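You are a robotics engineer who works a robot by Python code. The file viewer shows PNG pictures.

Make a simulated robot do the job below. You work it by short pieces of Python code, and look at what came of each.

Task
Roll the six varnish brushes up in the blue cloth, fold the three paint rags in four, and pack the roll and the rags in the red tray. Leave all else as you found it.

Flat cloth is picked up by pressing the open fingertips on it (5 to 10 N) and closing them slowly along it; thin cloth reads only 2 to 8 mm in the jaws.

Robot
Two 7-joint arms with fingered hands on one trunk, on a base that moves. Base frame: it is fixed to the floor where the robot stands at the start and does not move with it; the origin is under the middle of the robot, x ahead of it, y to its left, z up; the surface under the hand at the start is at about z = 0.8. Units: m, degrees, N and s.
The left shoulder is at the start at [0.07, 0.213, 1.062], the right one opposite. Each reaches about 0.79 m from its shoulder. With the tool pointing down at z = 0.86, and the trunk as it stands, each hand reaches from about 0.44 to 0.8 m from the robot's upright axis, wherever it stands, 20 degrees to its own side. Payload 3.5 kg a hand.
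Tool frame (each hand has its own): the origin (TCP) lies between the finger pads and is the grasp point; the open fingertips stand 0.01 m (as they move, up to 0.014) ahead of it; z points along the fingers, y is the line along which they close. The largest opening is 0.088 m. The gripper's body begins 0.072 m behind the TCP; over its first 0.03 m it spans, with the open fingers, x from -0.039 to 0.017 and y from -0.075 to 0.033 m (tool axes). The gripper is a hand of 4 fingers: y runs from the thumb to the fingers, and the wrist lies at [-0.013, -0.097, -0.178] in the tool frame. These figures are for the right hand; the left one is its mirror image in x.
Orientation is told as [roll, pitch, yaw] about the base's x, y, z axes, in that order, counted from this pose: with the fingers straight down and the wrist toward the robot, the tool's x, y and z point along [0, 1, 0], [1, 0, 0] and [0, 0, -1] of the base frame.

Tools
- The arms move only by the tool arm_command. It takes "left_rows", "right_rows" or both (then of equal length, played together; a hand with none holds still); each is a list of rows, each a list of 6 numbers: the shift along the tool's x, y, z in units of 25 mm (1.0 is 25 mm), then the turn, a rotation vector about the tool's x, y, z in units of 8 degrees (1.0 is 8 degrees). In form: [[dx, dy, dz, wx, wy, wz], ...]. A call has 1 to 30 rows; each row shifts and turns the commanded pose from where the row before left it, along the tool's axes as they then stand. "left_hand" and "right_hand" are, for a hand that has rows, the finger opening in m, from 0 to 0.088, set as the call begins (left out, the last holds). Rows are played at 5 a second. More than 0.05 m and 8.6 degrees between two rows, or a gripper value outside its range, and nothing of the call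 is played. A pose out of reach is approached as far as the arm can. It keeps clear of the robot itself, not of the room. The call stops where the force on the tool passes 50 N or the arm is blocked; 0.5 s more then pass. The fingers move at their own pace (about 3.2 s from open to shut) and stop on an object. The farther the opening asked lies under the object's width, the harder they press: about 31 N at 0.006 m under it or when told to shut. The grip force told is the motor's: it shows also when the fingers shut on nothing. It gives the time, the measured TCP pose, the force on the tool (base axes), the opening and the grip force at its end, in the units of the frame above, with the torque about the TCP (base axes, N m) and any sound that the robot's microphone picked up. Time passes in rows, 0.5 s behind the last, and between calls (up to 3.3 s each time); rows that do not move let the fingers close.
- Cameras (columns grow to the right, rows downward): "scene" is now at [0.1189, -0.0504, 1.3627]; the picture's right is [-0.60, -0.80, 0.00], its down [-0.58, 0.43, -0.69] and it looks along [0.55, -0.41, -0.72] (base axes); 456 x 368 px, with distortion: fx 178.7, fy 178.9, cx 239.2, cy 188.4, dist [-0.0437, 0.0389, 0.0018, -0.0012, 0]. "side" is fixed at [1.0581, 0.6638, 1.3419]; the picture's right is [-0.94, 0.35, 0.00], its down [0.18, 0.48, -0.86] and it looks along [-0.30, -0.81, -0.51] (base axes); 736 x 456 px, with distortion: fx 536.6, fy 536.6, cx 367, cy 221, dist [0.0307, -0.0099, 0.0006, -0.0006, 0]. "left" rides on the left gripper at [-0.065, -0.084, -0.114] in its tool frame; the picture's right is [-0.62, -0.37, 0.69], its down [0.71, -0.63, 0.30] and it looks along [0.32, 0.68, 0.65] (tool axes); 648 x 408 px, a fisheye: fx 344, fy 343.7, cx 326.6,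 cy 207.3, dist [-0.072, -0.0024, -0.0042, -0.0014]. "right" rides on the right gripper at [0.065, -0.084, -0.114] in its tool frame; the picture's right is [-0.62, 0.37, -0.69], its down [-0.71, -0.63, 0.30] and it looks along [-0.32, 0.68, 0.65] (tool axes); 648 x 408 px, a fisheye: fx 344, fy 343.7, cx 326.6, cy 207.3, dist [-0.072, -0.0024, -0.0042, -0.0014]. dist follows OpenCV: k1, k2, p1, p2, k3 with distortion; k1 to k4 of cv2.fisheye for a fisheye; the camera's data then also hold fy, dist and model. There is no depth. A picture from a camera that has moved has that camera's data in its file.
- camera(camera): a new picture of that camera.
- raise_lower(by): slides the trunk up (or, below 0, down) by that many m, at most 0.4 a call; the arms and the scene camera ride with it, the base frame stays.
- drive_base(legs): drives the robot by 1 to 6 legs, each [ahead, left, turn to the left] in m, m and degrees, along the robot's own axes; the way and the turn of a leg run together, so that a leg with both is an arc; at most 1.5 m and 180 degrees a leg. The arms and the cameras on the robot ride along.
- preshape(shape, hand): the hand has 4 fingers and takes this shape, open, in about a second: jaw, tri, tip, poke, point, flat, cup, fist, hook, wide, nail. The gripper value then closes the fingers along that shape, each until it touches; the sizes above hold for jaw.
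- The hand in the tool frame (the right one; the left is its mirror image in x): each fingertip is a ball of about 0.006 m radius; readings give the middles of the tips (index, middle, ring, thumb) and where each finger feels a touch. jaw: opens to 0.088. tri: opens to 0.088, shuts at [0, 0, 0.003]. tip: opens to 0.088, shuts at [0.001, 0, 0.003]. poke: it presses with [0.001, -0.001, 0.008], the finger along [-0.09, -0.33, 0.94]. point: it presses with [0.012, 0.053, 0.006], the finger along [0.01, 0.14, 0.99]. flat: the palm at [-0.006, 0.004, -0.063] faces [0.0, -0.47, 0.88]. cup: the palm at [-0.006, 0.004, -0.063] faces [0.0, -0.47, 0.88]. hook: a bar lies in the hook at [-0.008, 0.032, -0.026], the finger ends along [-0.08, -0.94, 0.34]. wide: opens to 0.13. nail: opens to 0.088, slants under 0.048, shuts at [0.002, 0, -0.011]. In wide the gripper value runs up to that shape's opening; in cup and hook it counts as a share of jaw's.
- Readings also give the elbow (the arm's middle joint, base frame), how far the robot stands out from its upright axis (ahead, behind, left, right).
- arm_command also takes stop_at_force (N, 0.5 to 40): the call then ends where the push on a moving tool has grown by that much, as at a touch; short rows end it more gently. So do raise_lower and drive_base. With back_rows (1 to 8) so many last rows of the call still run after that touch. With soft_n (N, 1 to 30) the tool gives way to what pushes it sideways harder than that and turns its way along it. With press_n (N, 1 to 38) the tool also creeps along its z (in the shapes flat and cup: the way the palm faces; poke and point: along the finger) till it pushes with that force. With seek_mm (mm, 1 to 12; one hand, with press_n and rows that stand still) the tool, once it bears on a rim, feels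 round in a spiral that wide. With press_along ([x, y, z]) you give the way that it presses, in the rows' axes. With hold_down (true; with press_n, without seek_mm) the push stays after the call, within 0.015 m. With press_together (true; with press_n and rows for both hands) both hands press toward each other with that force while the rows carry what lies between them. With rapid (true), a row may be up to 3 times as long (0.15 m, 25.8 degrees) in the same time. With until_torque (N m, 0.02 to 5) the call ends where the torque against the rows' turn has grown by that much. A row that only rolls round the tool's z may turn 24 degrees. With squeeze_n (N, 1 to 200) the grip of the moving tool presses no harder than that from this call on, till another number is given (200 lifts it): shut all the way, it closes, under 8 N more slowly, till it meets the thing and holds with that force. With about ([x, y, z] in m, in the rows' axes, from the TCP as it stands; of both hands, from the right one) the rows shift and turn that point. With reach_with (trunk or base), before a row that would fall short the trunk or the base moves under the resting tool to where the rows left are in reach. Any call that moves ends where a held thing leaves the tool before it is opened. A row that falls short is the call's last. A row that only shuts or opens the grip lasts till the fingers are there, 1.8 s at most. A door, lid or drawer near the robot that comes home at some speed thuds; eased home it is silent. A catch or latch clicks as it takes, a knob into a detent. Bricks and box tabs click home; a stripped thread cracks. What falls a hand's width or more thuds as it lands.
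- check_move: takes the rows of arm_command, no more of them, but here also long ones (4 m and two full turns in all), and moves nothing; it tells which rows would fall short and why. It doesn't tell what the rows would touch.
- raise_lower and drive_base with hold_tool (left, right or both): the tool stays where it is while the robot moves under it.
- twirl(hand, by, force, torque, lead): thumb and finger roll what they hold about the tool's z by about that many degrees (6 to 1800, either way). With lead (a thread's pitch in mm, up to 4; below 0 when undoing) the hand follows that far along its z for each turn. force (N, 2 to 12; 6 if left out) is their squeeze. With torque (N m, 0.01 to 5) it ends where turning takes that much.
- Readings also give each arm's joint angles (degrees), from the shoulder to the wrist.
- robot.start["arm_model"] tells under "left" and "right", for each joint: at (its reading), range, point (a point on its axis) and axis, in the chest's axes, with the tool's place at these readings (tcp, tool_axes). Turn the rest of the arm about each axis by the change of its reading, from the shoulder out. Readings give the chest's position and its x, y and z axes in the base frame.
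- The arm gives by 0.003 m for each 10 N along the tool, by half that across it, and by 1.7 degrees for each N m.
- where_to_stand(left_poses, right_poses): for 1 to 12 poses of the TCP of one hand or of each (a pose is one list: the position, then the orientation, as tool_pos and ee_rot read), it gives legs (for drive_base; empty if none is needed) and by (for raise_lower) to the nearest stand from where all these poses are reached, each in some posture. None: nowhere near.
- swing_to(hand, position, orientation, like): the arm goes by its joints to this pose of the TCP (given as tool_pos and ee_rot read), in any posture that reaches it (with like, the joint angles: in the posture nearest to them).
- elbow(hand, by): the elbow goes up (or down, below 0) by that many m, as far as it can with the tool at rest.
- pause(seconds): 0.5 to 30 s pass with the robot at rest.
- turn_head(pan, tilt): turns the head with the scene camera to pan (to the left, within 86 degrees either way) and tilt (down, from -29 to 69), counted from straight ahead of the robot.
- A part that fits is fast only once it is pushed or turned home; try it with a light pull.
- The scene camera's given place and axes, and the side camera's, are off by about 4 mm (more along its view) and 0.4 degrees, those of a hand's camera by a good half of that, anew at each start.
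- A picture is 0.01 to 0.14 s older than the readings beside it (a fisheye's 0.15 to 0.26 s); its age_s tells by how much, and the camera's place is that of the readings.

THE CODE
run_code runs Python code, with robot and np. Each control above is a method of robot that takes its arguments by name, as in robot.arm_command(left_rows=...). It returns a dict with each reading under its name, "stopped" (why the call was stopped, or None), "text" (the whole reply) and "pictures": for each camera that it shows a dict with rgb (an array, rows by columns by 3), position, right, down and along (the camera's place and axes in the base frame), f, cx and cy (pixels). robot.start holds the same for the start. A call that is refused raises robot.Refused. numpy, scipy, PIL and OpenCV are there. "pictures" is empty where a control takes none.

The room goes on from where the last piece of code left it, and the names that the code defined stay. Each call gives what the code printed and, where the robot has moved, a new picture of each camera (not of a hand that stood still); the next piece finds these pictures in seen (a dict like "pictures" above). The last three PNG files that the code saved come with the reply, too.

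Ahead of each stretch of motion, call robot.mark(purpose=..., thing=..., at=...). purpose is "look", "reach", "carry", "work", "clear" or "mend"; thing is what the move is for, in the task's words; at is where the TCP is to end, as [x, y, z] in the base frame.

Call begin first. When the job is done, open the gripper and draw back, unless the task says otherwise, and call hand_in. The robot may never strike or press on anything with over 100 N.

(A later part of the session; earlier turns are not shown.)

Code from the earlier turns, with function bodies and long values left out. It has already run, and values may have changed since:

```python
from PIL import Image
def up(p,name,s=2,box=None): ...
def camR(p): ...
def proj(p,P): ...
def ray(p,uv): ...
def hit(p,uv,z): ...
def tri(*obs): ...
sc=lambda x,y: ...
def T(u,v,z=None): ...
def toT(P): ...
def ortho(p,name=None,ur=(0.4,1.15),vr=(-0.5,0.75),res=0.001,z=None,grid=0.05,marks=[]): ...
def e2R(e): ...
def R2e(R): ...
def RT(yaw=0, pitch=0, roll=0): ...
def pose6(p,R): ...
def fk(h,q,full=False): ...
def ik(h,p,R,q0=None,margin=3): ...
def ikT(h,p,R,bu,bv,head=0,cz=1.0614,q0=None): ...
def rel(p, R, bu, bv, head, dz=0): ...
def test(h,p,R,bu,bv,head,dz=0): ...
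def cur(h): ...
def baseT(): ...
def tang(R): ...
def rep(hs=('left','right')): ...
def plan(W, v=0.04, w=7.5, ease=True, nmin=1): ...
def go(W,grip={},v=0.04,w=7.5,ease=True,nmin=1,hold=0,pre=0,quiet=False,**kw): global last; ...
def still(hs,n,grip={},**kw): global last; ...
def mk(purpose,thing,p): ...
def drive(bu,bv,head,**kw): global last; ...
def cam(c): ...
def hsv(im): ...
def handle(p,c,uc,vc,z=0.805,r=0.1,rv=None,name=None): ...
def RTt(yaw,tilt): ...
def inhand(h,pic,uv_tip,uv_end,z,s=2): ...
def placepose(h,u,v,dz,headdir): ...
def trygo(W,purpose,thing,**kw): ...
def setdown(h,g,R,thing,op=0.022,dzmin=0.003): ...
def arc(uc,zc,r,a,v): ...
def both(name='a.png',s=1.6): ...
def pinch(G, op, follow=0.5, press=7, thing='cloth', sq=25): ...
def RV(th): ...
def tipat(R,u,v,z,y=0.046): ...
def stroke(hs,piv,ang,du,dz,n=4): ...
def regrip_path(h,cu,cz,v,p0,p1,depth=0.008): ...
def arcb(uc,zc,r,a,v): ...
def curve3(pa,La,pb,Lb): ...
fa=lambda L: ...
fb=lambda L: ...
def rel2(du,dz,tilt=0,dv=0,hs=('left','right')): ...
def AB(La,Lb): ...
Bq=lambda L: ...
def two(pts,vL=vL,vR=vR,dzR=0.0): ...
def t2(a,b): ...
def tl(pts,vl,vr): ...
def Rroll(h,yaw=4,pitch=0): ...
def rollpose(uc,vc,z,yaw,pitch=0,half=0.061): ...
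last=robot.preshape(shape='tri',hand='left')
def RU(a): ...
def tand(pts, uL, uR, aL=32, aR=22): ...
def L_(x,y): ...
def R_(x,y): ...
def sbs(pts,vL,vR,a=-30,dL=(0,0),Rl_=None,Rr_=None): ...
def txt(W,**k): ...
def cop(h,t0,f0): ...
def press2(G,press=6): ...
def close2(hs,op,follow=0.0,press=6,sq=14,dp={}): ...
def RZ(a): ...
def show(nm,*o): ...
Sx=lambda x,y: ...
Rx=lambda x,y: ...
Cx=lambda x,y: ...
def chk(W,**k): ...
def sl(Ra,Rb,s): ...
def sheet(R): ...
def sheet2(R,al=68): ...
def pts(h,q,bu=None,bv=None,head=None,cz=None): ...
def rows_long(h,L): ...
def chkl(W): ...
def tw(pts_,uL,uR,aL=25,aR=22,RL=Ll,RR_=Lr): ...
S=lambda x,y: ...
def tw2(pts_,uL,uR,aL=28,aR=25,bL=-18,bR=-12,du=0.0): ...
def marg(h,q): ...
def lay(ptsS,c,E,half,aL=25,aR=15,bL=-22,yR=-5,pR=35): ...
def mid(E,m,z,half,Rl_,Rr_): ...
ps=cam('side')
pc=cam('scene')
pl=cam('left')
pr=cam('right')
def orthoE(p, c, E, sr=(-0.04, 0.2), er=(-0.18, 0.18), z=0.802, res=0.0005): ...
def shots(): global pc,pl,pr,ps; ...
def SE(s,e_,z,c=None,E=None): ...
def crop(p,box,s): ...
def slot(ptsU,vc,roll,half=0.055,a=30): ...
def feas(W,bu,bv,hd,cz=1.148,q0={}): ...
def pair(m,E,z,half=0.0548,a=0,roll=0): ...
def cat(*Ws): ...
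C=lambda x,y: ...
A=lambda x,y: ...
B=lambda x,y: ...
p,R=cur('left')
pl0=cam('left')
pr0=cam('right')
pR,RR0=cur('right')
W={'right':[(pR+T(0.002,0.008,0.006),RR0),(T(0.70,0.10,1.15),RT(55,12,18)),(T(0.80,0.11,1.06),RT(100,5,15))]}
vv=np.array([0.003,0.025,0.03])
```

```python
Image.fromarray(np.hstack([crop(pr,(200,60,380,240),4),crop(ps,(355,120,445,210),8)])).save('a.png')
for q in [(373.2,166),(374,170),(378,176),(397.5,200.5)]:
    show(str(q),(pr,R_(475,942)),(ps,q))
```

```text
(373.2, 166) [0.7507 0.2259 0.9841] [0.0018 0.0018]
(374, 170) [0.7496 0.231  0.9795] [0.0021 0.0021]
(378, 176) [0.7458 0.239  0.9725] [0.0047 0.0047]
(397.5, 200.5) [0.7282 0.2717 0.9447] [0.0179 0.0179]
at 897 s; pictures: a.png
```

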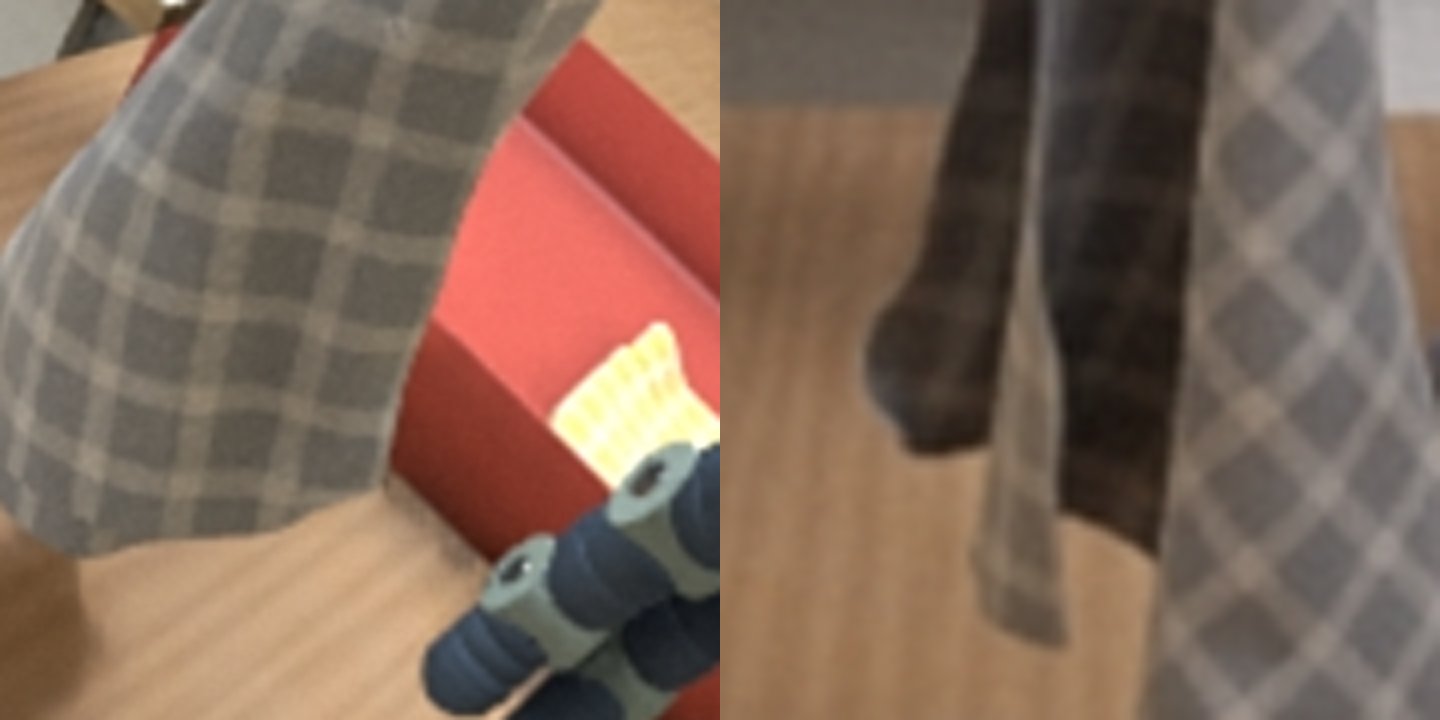

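```python
A=lambda x,y:(200+x/4,60+y/4);S=lambda x,y:(355+(x-720)/8,120+y/8)
side=[S(1010,-200),S(985,0),S(945,150),S(925,260),S(880,310),S(865,360),S(880,410),S(910,450),S(990,443),S(1060,510),S(1160,555)]
print(curve3(pr,[A(500,130),A(455,230),A(425,330),A(395,420),A(385,487),A(330,505),A(285,528),A(200,538),A(90,555)],ps,side))
print(curve3(ps,side[1:],pr,[A(600,0),A(500,130),A(455,230),A(425,330),A(395,420),A(385,487),A(330,505),A(285,528),A(200,538),A(90,555)]))
d=ray(pr,A(385,487));o=pr['position'];pin=cur('left')[0]
for t in np.arange(0.24,0.34,0.01):
    X=o+d*t;print(toT(X).round(3),round(np.linalg.norm(X-pin),3),((proj(ps,X)-[355,120])*8+[720,0]).round())
```

```text
[[0.6966 0.3413 1.0023 0.    ]
 [0.7128 0.3035 0.9919 0.0002]
 [0.7372 0.2342 1.0132 0.    ]
 [0.7416 0.2479 0.9793 0.    ]
 [0.751  0.2236 0.9847 0.0019]
 [0.7472 0.2177 0.9753 0.    ]
 [0.7432 0.2134 0.9652 0.    ]
 [0.7383 0.1767 0.9854 0.0002]
 [0.7173 0.1867 0.9437 0.0002]]
[[0.7269 0.2265 1.061  0.0001]
 [0.7337 0.2284 1.0316 0.0002]
 [0.7376 0.2344 1.0112 0.0001]
 [0.7461 0.2255 0.9967 0.    ]
 [0.749  0.2285 0.9872 0.0001]
 [0.7459 0.2388 0.9812 0.    ]
 [0.7401 0.2514 0.9787 0.0002]
 [0.7232 0.1902 0.951  0.0001]
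 [0.7128 0.3035 0.9919 0.0002]
 [0.6966 0.3413 1.0023 0.    ]]
[0.758 0.188 1.016] 0.216 [825. 145.]
[0.757 0.196 1.01 ] 0.221 [829. 190.]
[0.756 0.203 1.003] 0.226 [833. 235.]
[0.755 0.211 0.996] 0.231 [838. 281.]
[0.754 0.218 0.99 ] 0.237 [842. 327.]
[0.753 0.225 0.983] 0.243 [847. 373.]
[0.752 0.233 0.976] 0.249 [851. 419.]
[0.751 0.24  0.97 ] 0.255 [856. 466.]
[0.75  0.248 0.963] 0.262 [860. 513.]
[0.749 0.255 0.956] 0.269 [865. 560.]
[0.748 0.262 0.95 ] 0.276 [869. 608.]
at 897 s; pictures: none, as the robot has not moved
```

```python
Rg3=RT(128,3,26)
gp=T(0.739,0.218,0.990)-Rg3@[0,0.003,0.003]
W={'right':[(T(0.805,0.19,1.02),RT(118,3,22)),(gp-Rg3@[0.024,0,0.006],Rg3)]}
print(chkl({'right':W['right']+[(gp,Rg3)]}))
if trygo(W,'reach','gray paint rag',v=np.array([0.03,0.015]),grip={'right':0.030},hold=1):
    robot.pause(seconds=1)
    shots();both();up(ps,'b.png',8,(340,110,440,210))
```

```text
(False, "right hand would fall short: row 1, 2 (row 1: the arm would meet the robot's body; short by 0.01 m and 2.0 degrees; another posture of the arm reaches the last pose; with reach_with the robot looks fo")
NOT MOVED: right hand would fall short: row 3, 4, 5 (row 3: the arm would meet the robot's body; short by 0.009 m and 2.0 degrees; another posture of the arm reaches the last pose; with reach_with the robot looks for a place from which the rows are in reach)
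right fingertips at the last pose, as now bent (base frame): [[0.779, -0.043, 0.989], [0.791, -0.039, 0.983], [0.833, -0.059, 1.02], [0.799, -0.086, 0.984]]
at 897 s; pictures: scene, side
```

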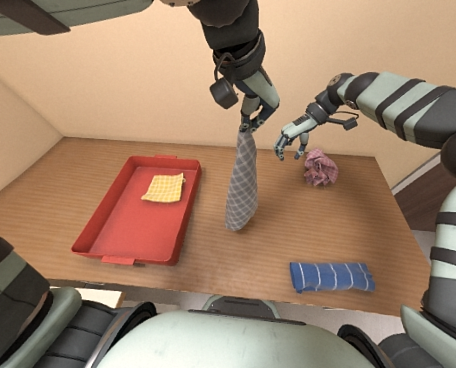

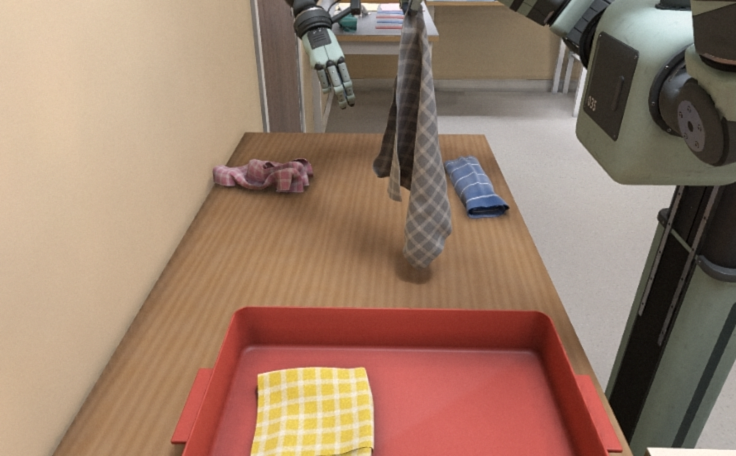

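```python
dd=T(-0.025,-0.045,0);pL,RL0=cur('left')
Rg3=RT(126,3,24);gp=T(0.739,0.218,0.990)+dd-Rg3@[0,0.003,0.003]
W={'right':[(T(0.785,0.135,1.03),RT(114,3,20)),(gp-Rg3@[0.028,0,0.006],Rg3)],'left':[(pL+dd*0.8,RL0),(pL+dd,RL0)]}
print(chkl({'right':W['right']+[(gp,Rg3)],'left':W['left']+W['left'][-1:]}))
if trygo(W,'reach','gray paint rag',v=np.array([0.012,0.012]),grip={'right':0.030},hold=1):
    robot.pause(seconds=3)
    shots();both();up(ps,'b.png',8,(350,100,450,200))
```

```text
(True, '')
R t 900.0 uvz [0.7392 0.1882 0.9876] ypr [126.    2.9  24. ] F [0.1, 1.1, 0.0] gap 0.0312 grip 0.1 q [113, 1, 38, 58, 5, -91, -97] {}
L t 900.0 uvz [0.6755 0.1891 1.2199] ypr [-65.  -15.1  15. ] F [-1.5, -1.3, -0.7] gap 0.0 grip 14.0 q [160, 8, 68, 92, 52, -48, -62] {}
at 903 s; pictures: scene, right, left, side, a.png, b.png
```

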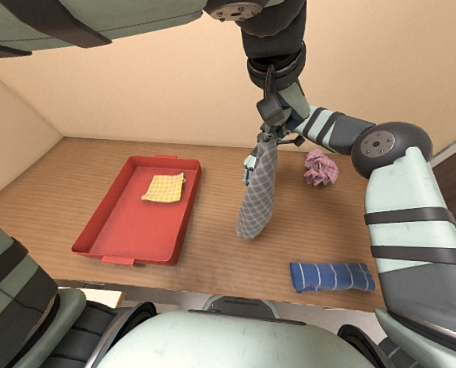

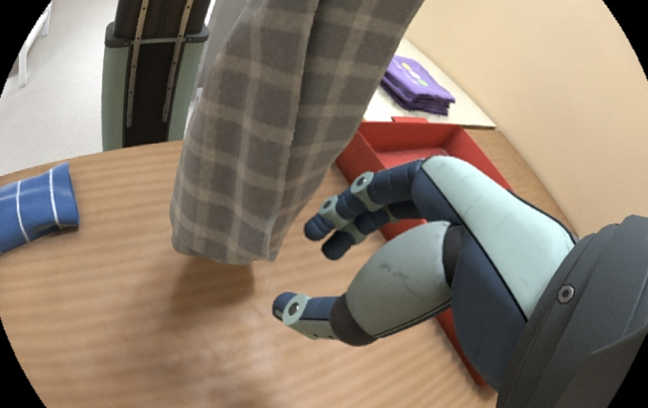

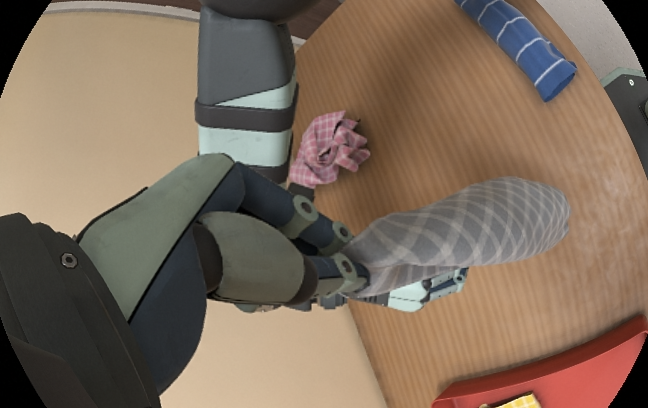

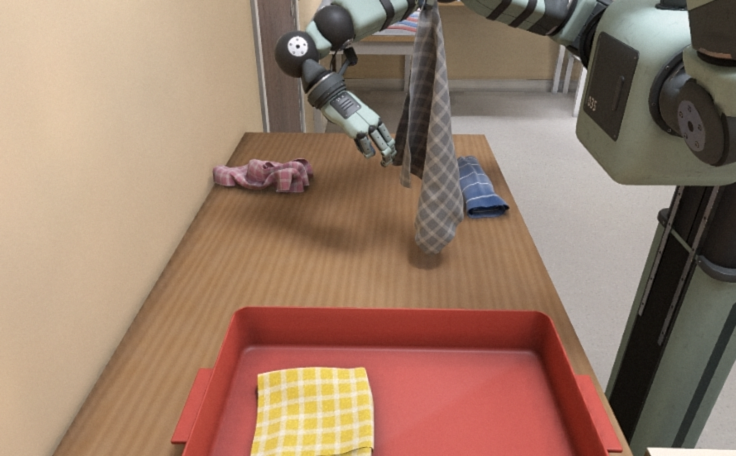

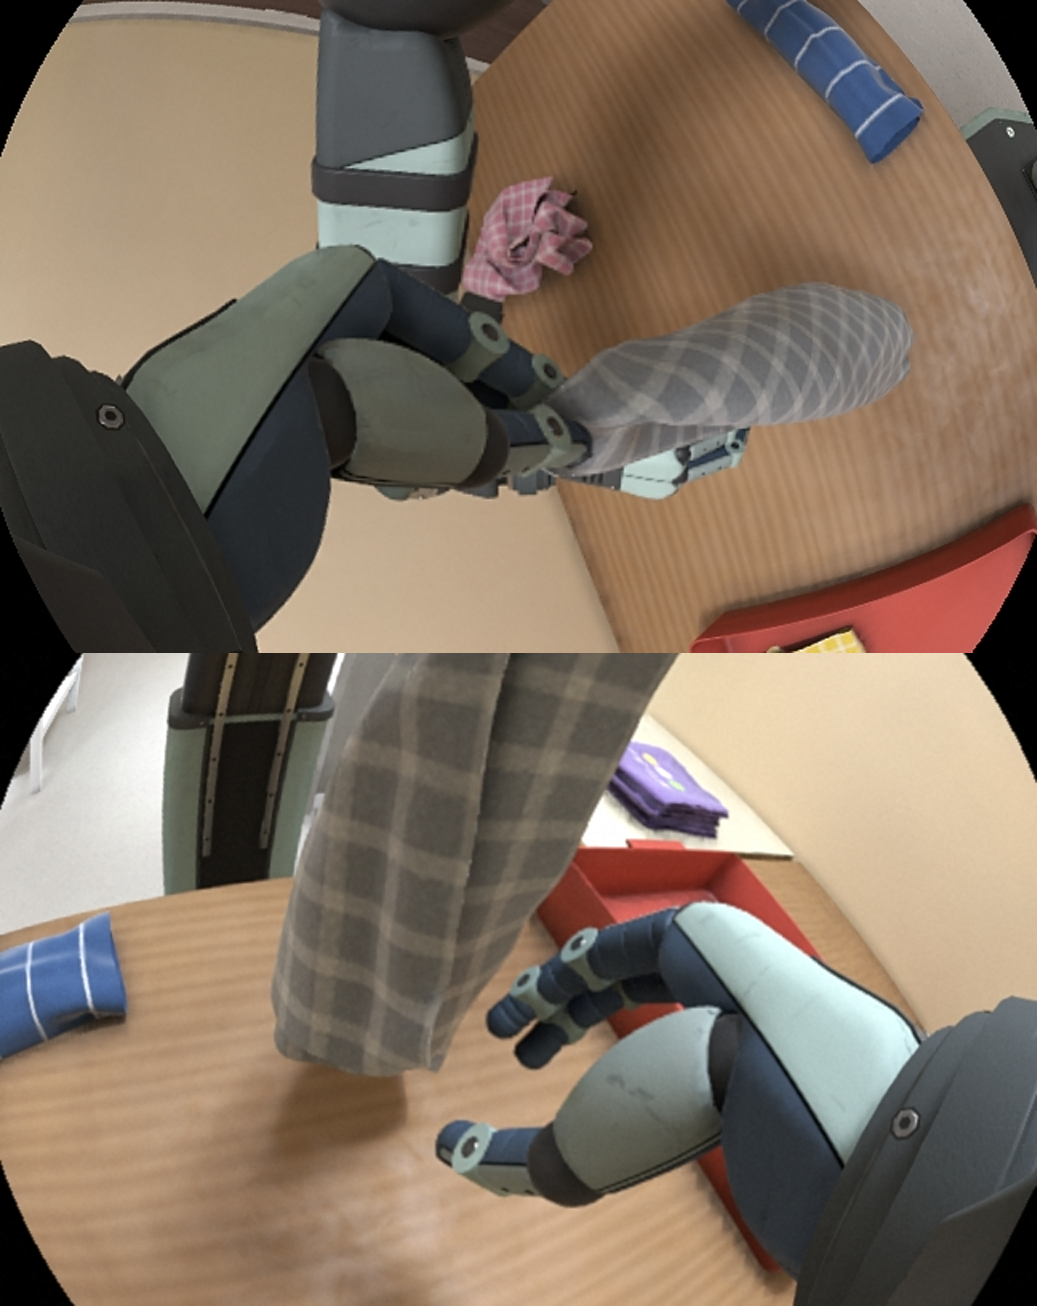

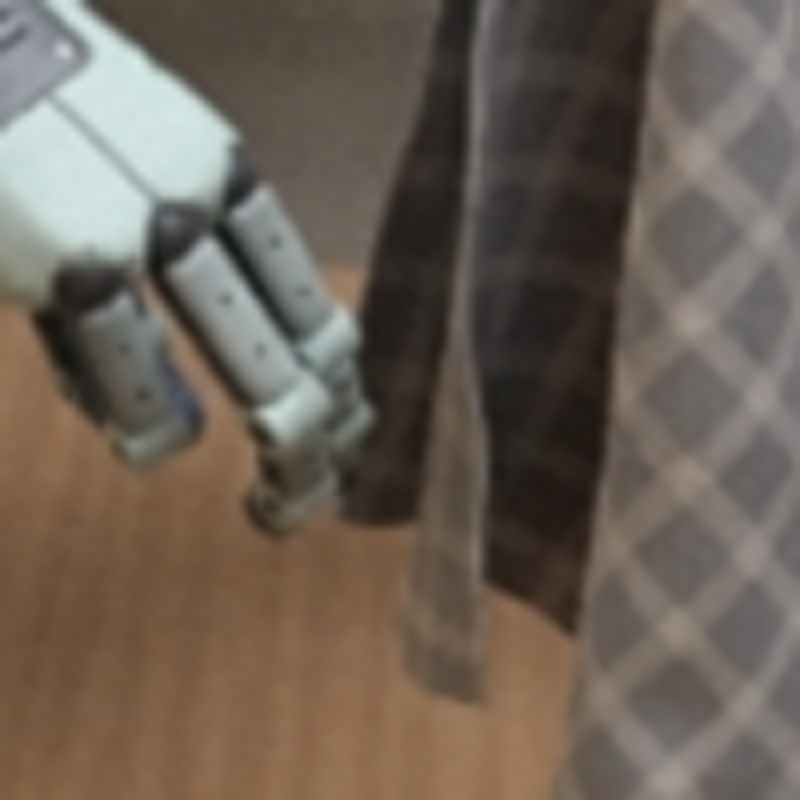

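```python
shots()
rep()
both()
up(ps,'side_z.png',4,(330,60,470,220))
```

```text
L t 900.0 uvz [0.6755 0.1891 1.2199] ypr [-65.  -15.1  15. ] F [-1.5, -1.3, -0.7] gap 0.0 grip 14.0 q [160, 8, 68, 92, 52, -48, -62] {}
R t 900.0 uvz [0.7392 0.1882 0.9876] ypr [126.    2.9  24. ] F [0.1, 1.1, 0.0] gap 0.0312 grip 0.1 q [113, 1, 38, 58, 5, -91, -97] {}
at 903 s; pictures: a.png, side_z.png
```

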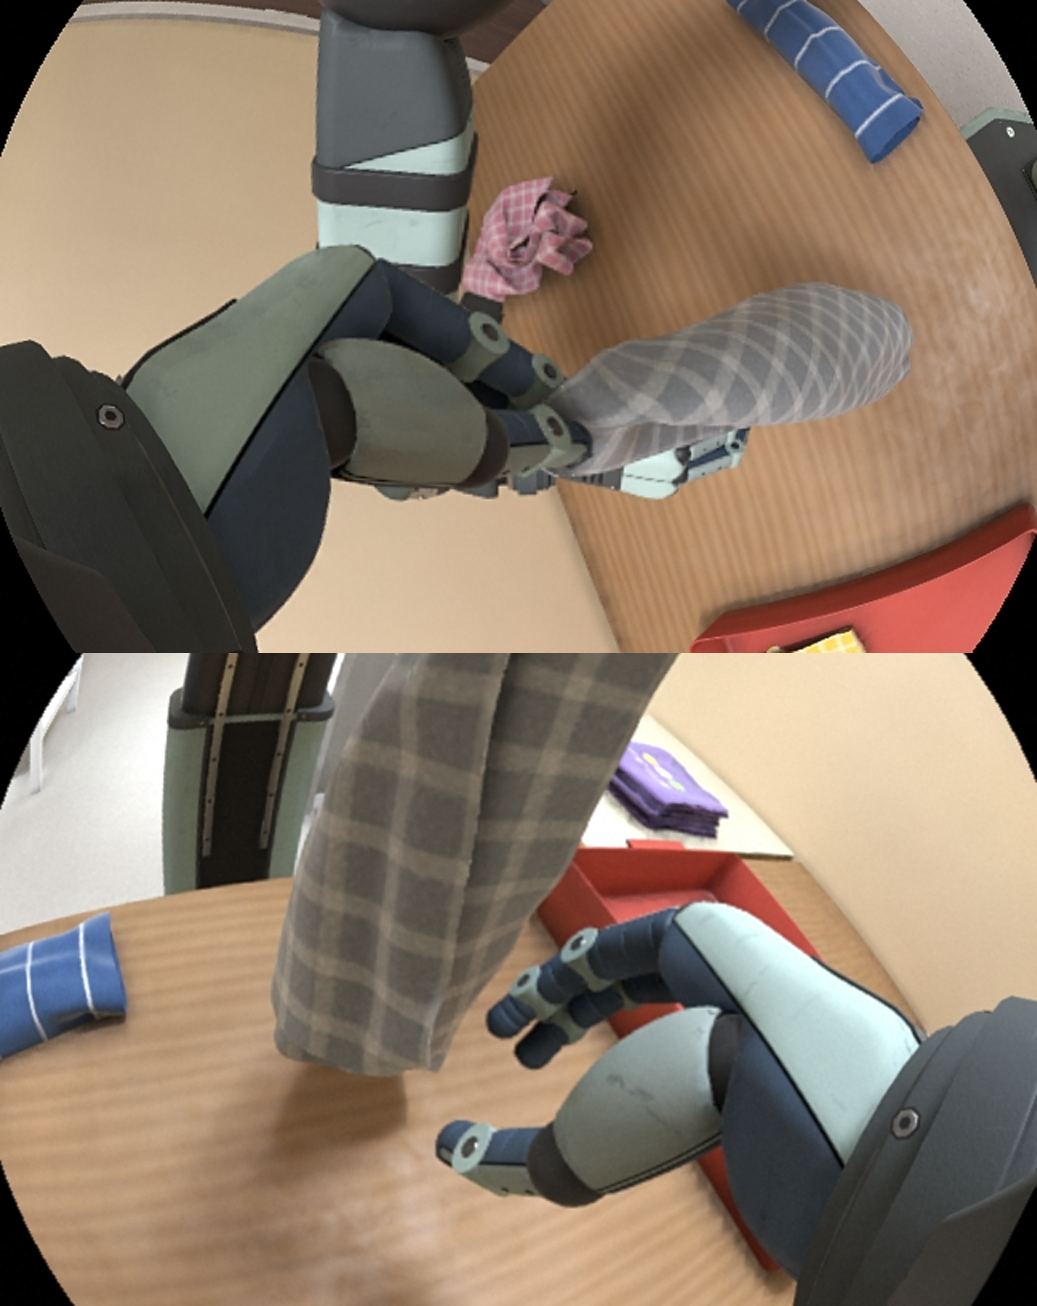

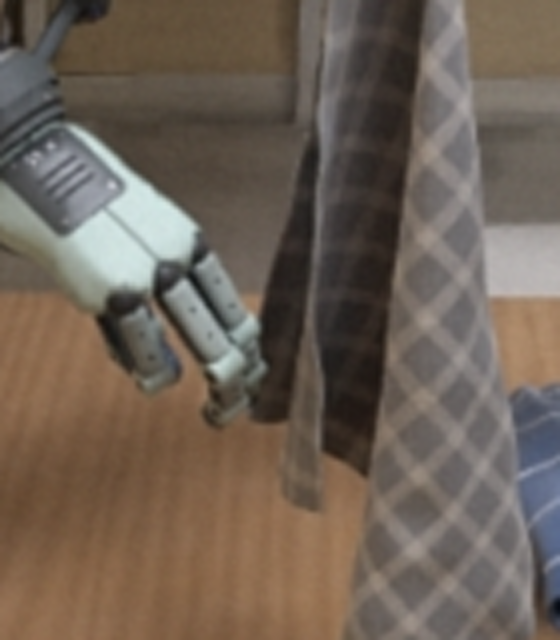

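```python
X=show('Cu',(pr,R_(432,1068)),(ps,(392.8,165.2)))
p,R=cur('right');print('tool',(R.T@(X-p)).round(4))
print(last['right_fingertips'])
up(pr,'r_z.png',4,(160,100,360,320))
up(ps,'side_z.png',2,(250,0,600,330))
up(pc,'scene_z.png',3)
print('axes',[toT(R[:,i]).round(3) for i in range(3)])
```

```text
Cu [0.7181 0.1844 0.9664] [0.0016 0.0016]
tool [0.0088 0.0082 0.0276]
[[0.0075, 0.0209, 0.0034], [-0.0072, 0.0203, 0.0029], [-0.0207, -0.0058, -0.0477], [0.0003, -0.0218, 0.0023]]
axes [array([-0.727, -0.554,  0.406]), array([-0.587,  0.808,  0.051]), array([-0.356, -0.202, -0.912])]
at 903 s; pictures: r_z.png, side_z.png, scene_z.png
```

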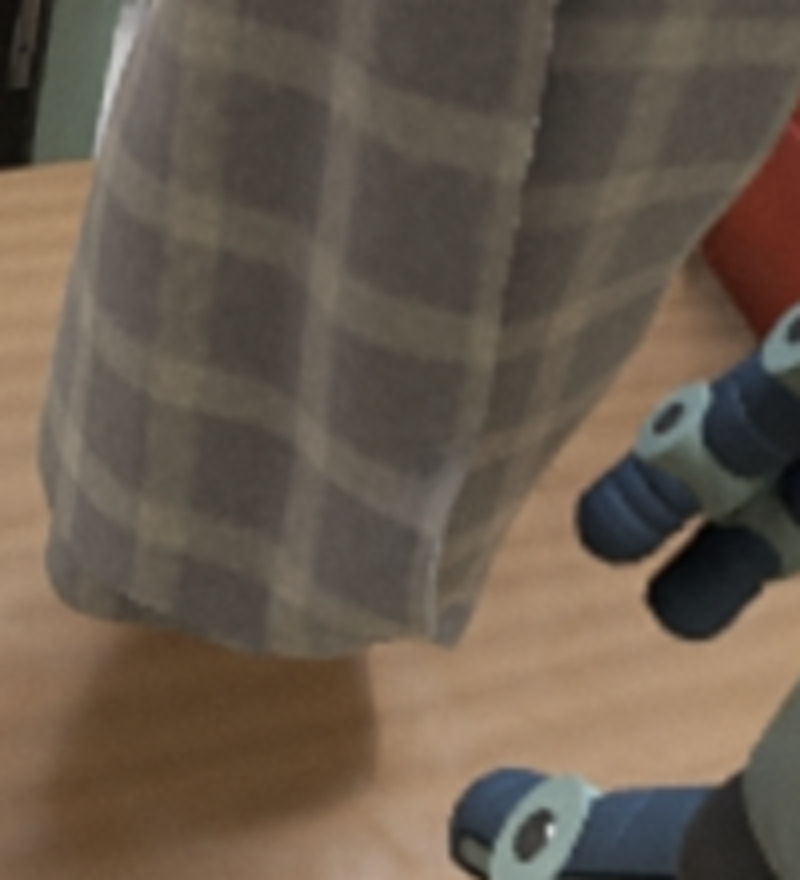

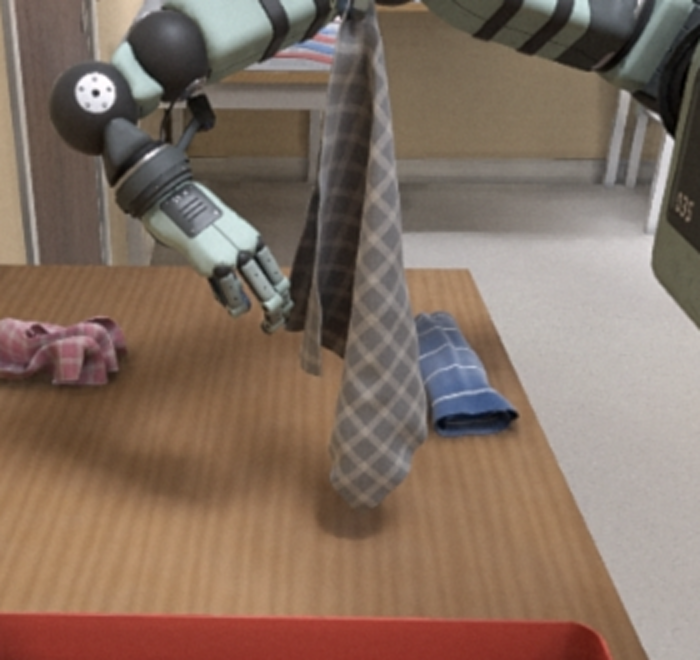

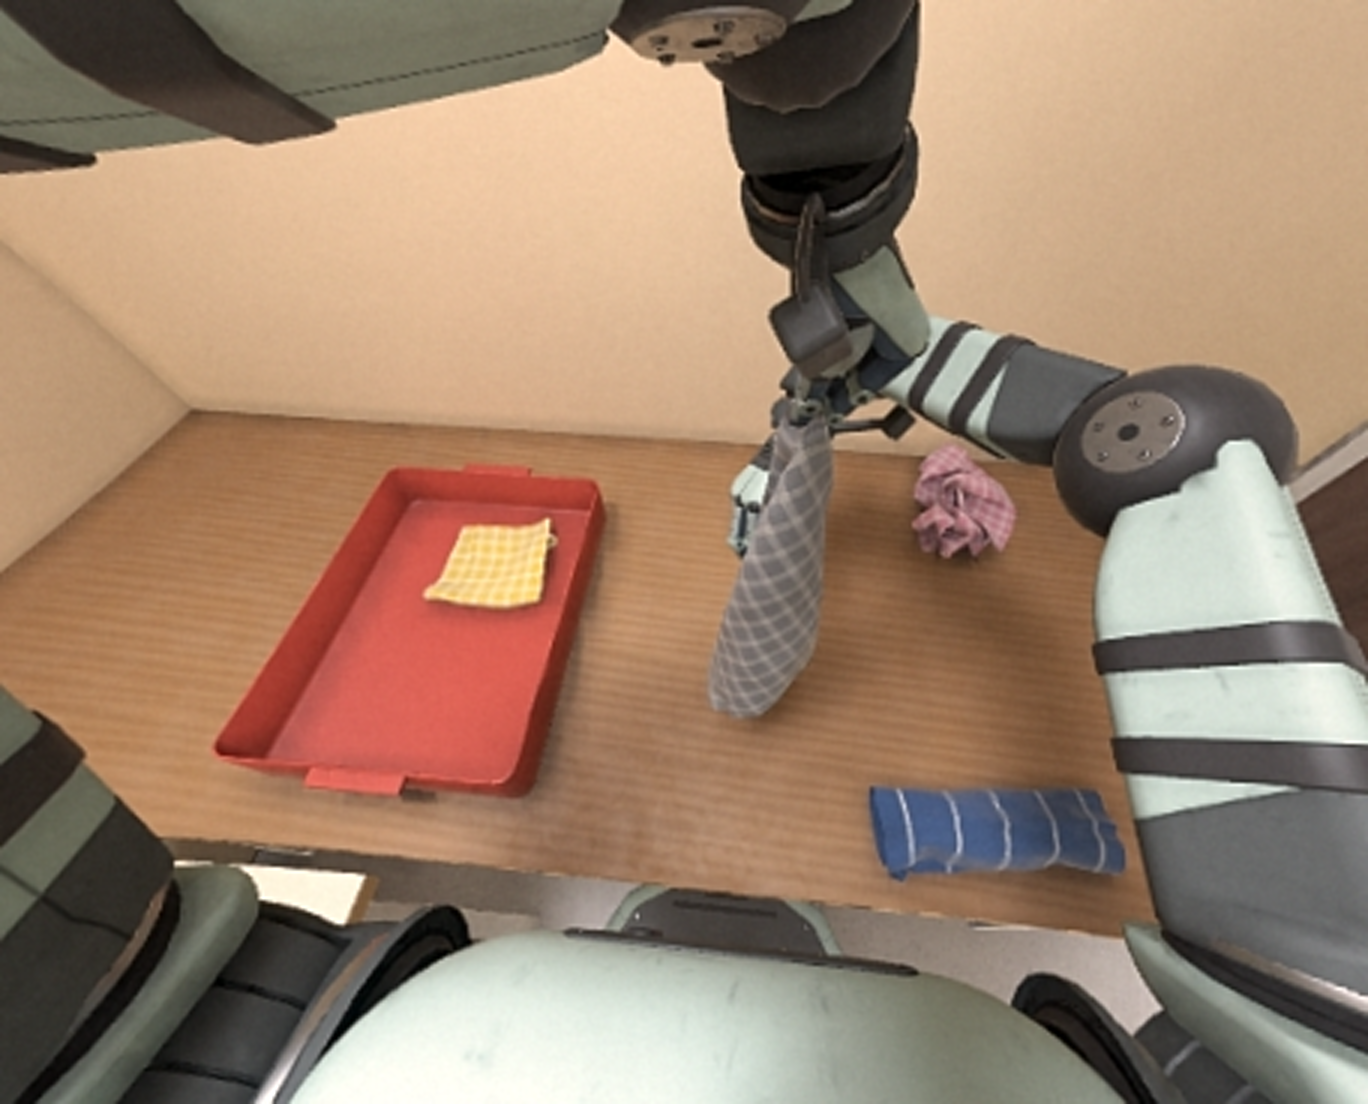

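```python
rz=lambda x,y:(160+x/4,100+y/4)
sz=lambda x,y:(330+x/4,60+y/4)
print('angle',np.degrees(np.arccos(ray(pr,rz(435,640))@ray(ps,sz(253,420)))))
```

```text
angle 91.87454669426002
at 903 s; pictures: none, as the robot has not moved
```

```python
top=curve3(pr,[rz(*q) for q in [(435,640),(430,550),(465,465),(490,350),(520,200),(550,0)]],ps,[sz(*q) for q in [(248,440),(253,420),(258,360),(266,300),(285,235),(300,180),(315,130),(322,60)]])
bot=curve3(pr,[rz(*q) for q in [(435,640),(370,645),(300,657),(200,635),(130,595),(70,560)]],ps,[sz(*q) for q in [(230,420),(253,420),(290,422),(325,452),(365,475),(400,490)]])
p,R=cur('right')
for nm,A in (('top',top),('bot',bot)):
    print(nm)
    for a in A: print(a.round(4),(R.T@(T(*a[:3])-p)).round(4))
# second flap
X2=show('E2',(pr,rz(457,645)),(ps,sz(285,503)));print((R.T@(X2-p)).round(4))
X3=show('E2b',(pr,rz(457,645)),(ps,sz(320,510)));print((R.T@(X3-p)).round(4))
```

```text
top
[0.7175 0.1863 0.9608 0.0001] [0.0058 0.0098 0.0325]
[0.7148 0.1809 0.9808 0.0002] [0.019  0.0081 0.0163]
[0.7139 0.1806 0.9976 0.    ] [0.0267 0.0092 0.0014]
[0.7119 0.1782 1.0158 0.    ] [ 0.0368  0.0094 -0.014 ]
[0.7078 0.1773 1.0331 0.0001] [ 0.0473  0.0119 -0.0281]
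[0.7027 0.1749 1.0531 0.0002] [ 0.0605  0.014  -0.0441]
bot
[0.7202 0.1832 0.9669 0.    ] [0.0081 0.0061 0.0267]
[0.7172 0.176  0.9637 0.0002] [0.013  0.0018 0.0321]
[0.7141 0.1679 0.9597 0.0002] [ 0.0181 -0.0031  0.0384]
[0.7051 0.1577 0.9546 0.0003] [ 0.0282 -0.0063  0.0483]
[0.6931 0.1524 0.9469 0.    ] [ 0.0368 -0.0039  0.0607]
[0.6777 0.1487 0.9332 0.0002] [0.0444 0.0014 0.0795]
E2 [0.7054 0.2021 0.9364] [0.0036 0.0036]
[-0.004   0.0284  0.0559]
E2b [0.6969 0.2048 0.9322] [0.01 0.01]
[-0.0009  0.0354  0.0622]
at 903 s; pictures: none, as the robot has not moved
```

```python
p,R=cur('right')
gp=p+R@np.array([0.0250,0.0,0.0226]);print(toT(gp).round(4))
ok=trygo({'right':[(gp,R)]},'reach','gray paint rag, second corner',v=0.009)
shots();both()
up(ps,'side_z.png',4,(330,60,470,220))
up(pr,'r_z.png',4,(200,100,400,320))
```

```text
[0.7129 0.1698 0.9771]
R t 904.8 uvz [0.7128 0.1699 0.9761] ypr [126.    2.9  24. ] F [-0.2, 1.3, -0.4] gap 0.0312 grip 0.0 q [117, 6, 37, 71, 4, -84, -98] {}
at 905 s; pictures: scene, right, side, a.png, side_z.png, r_z.png
```

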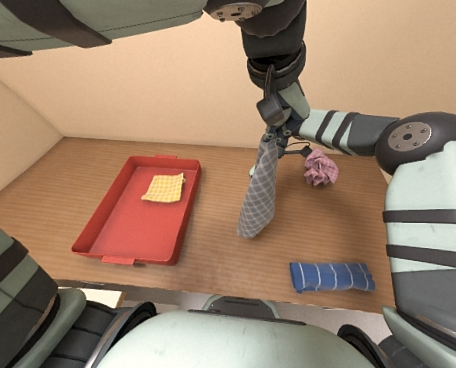

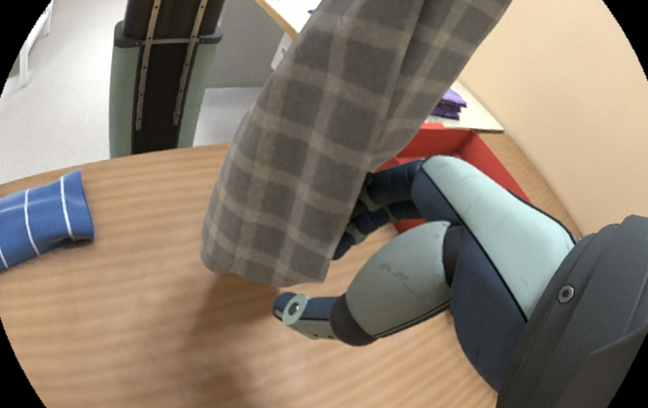

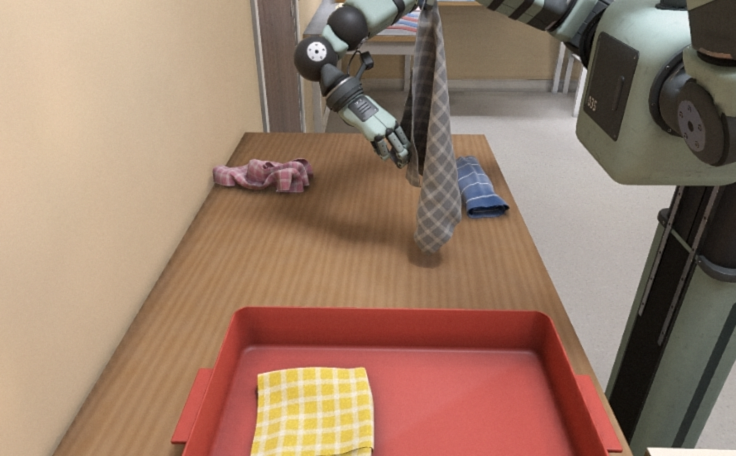

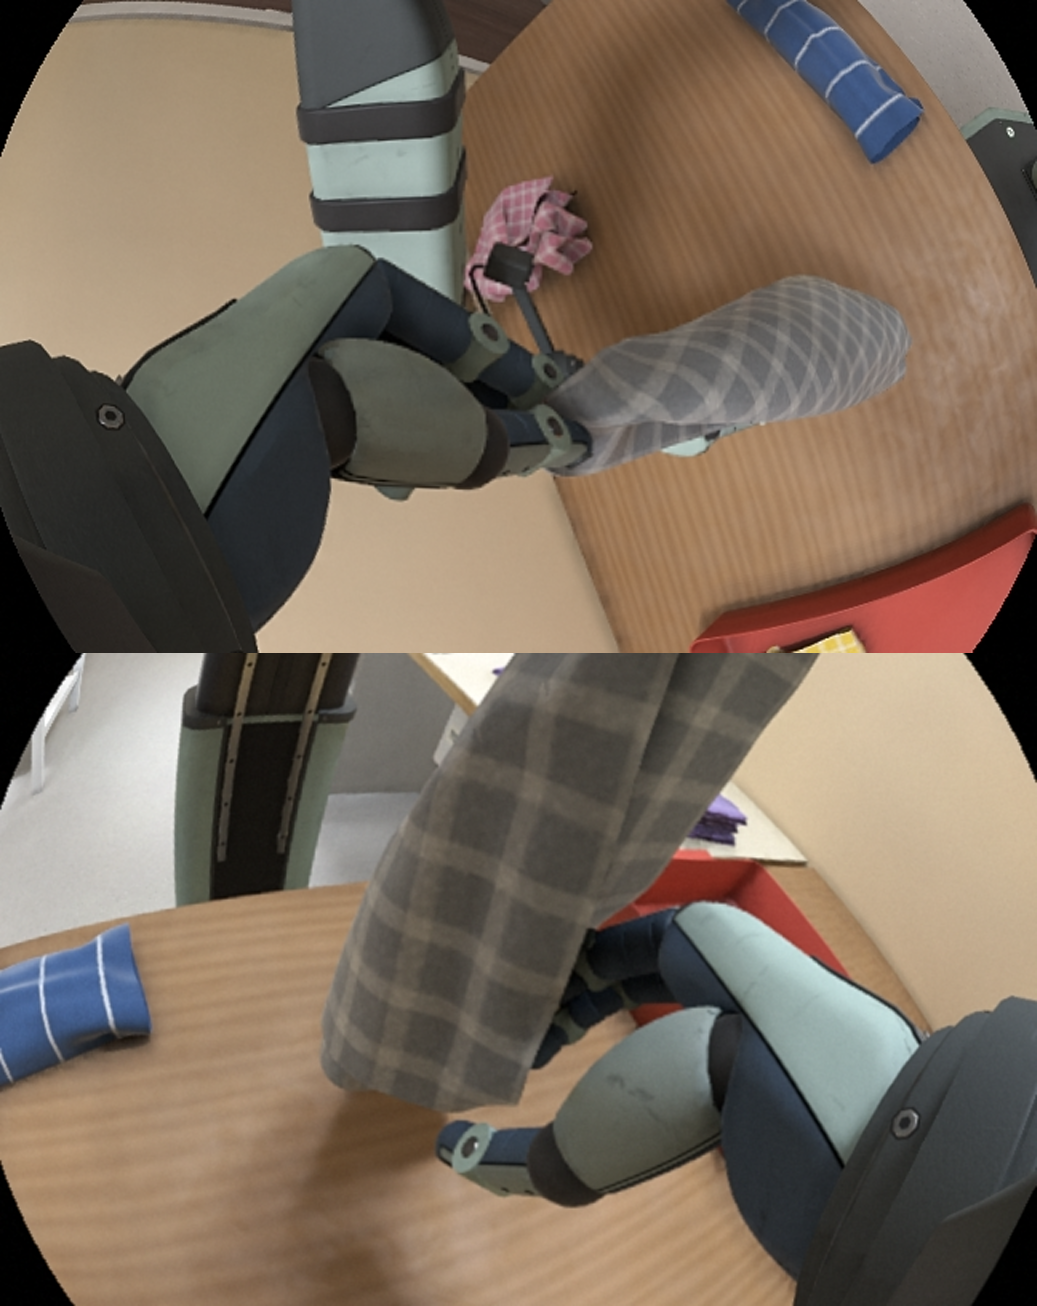

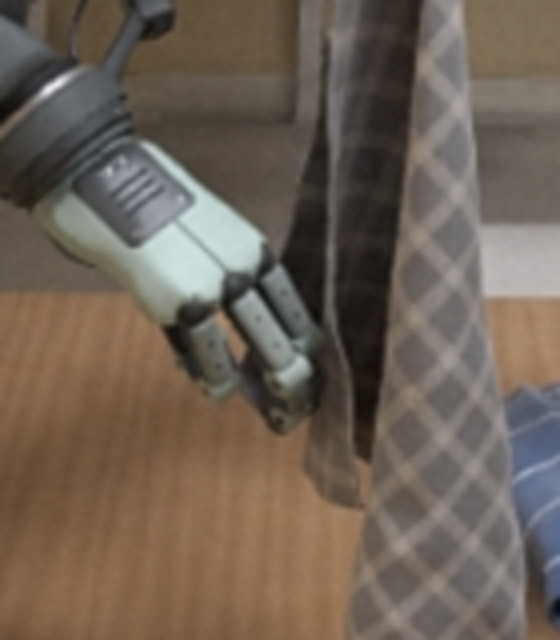

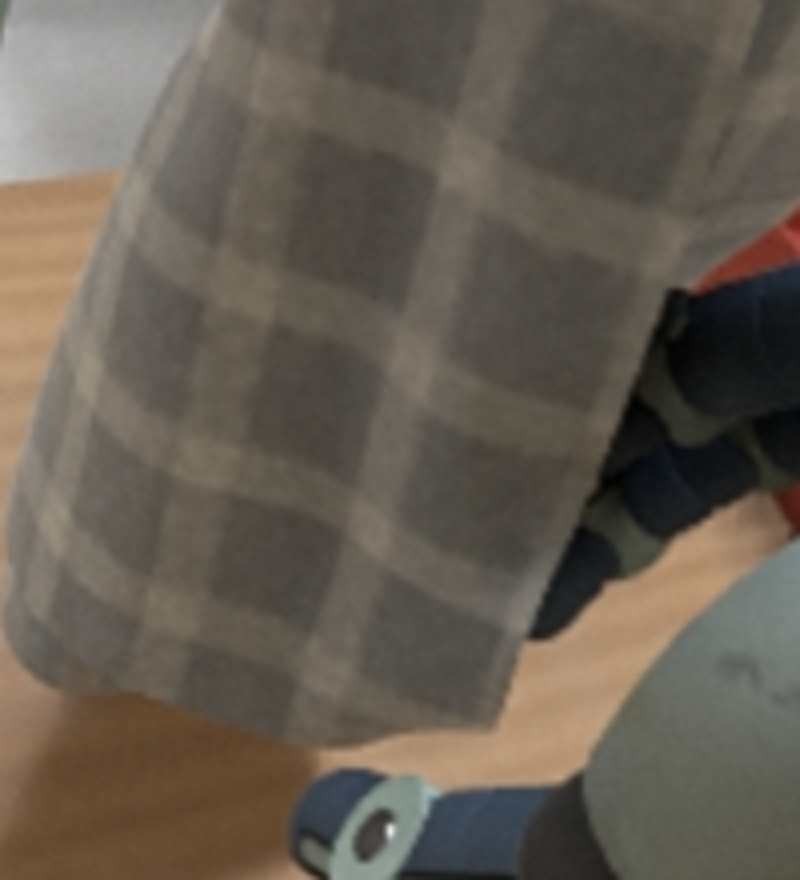

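```python
p,R=cur('right')
for q in [(0,0,0.003),(0,0.006,0.003),(0,-0.006,0.003),(0.005,0.006,0.003),(-0.009,0.006,0.003),(0,-0.0218,0.0023),(0.0075,0.0209,0.0034),(-0.0072,0.0203,0.0029)]:
    uv=np.ravel(proj(pr,p+R@np.array(q)));print(q,((uv-np.array([200,100]))*4).round(0))
rz2=lambda x,y:(200+x/4,100+y/4)
for y in (0.0,0.004,0.008):
    d=ray(pr,rz2(497,727));o=pr['position'];t=(y-(R.T@(o-p))[1])/(R.T@d)[1];print(y,(R.T@(o+t*d-p)).round(4))
```

```text
(0, 0, 0.003) [418. 685.]
(0, 0.006, 0.003) [438. 648.]
(0, -0.006, 0.003) [396. 725.]
(0.005, 0.006, 0.003) [411. 620.]
(-0.009, 0.006, 0.003) [487. 697.]
(0, -0.0218, 0.0023) [339. 834.]
(0.0075, 0.0209, 0.0034) [446. 519.]
(-0.0072, 0.0203, 0.0029) [521. 602.]
0.0 [-0.0089 -0.     -0.0022]
0.004 [-0.0124  0.004   0.0032]
0.008 [-0.0159  0.008   0.0085]
at 905 s; pictures: none, as the robot has not moved
```

```python
p,R=cur('right')
mk('reach','gray paint rag, second corner',p+R[:,0]*0.003)
last=robot.arm_command(right_rows=[[0.08,0,0.02,0,0,0],[0.04,0,0.0,0,0,0]]+[[0.]*6]*6,right_hand=0.0,squeeze_n=14)
rep(['right']);print(last['right_fingertips'])
shots();both()
up(ps,'side_z.png',4,(330,60,470,220))
```

```text
R t 906.9 uvz [0.7114 0.1684 0.9764] ypr [126.    2.9  24. ] F [0.0, 1.2, -0.3] gap 0.0 grip 13.7 q [118, 6, 37, 72, 4, -84, -98] {}
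[[0.0091, 0.0018, 0.0043], [-0.0071, -0.0001, 0.0032], [-0.0207, -0.0058, -0.0477], [0.0003, -0.0046, 0.0039]]
at 908 s; pictures: scene, right, side, a.png, side_z.png
```

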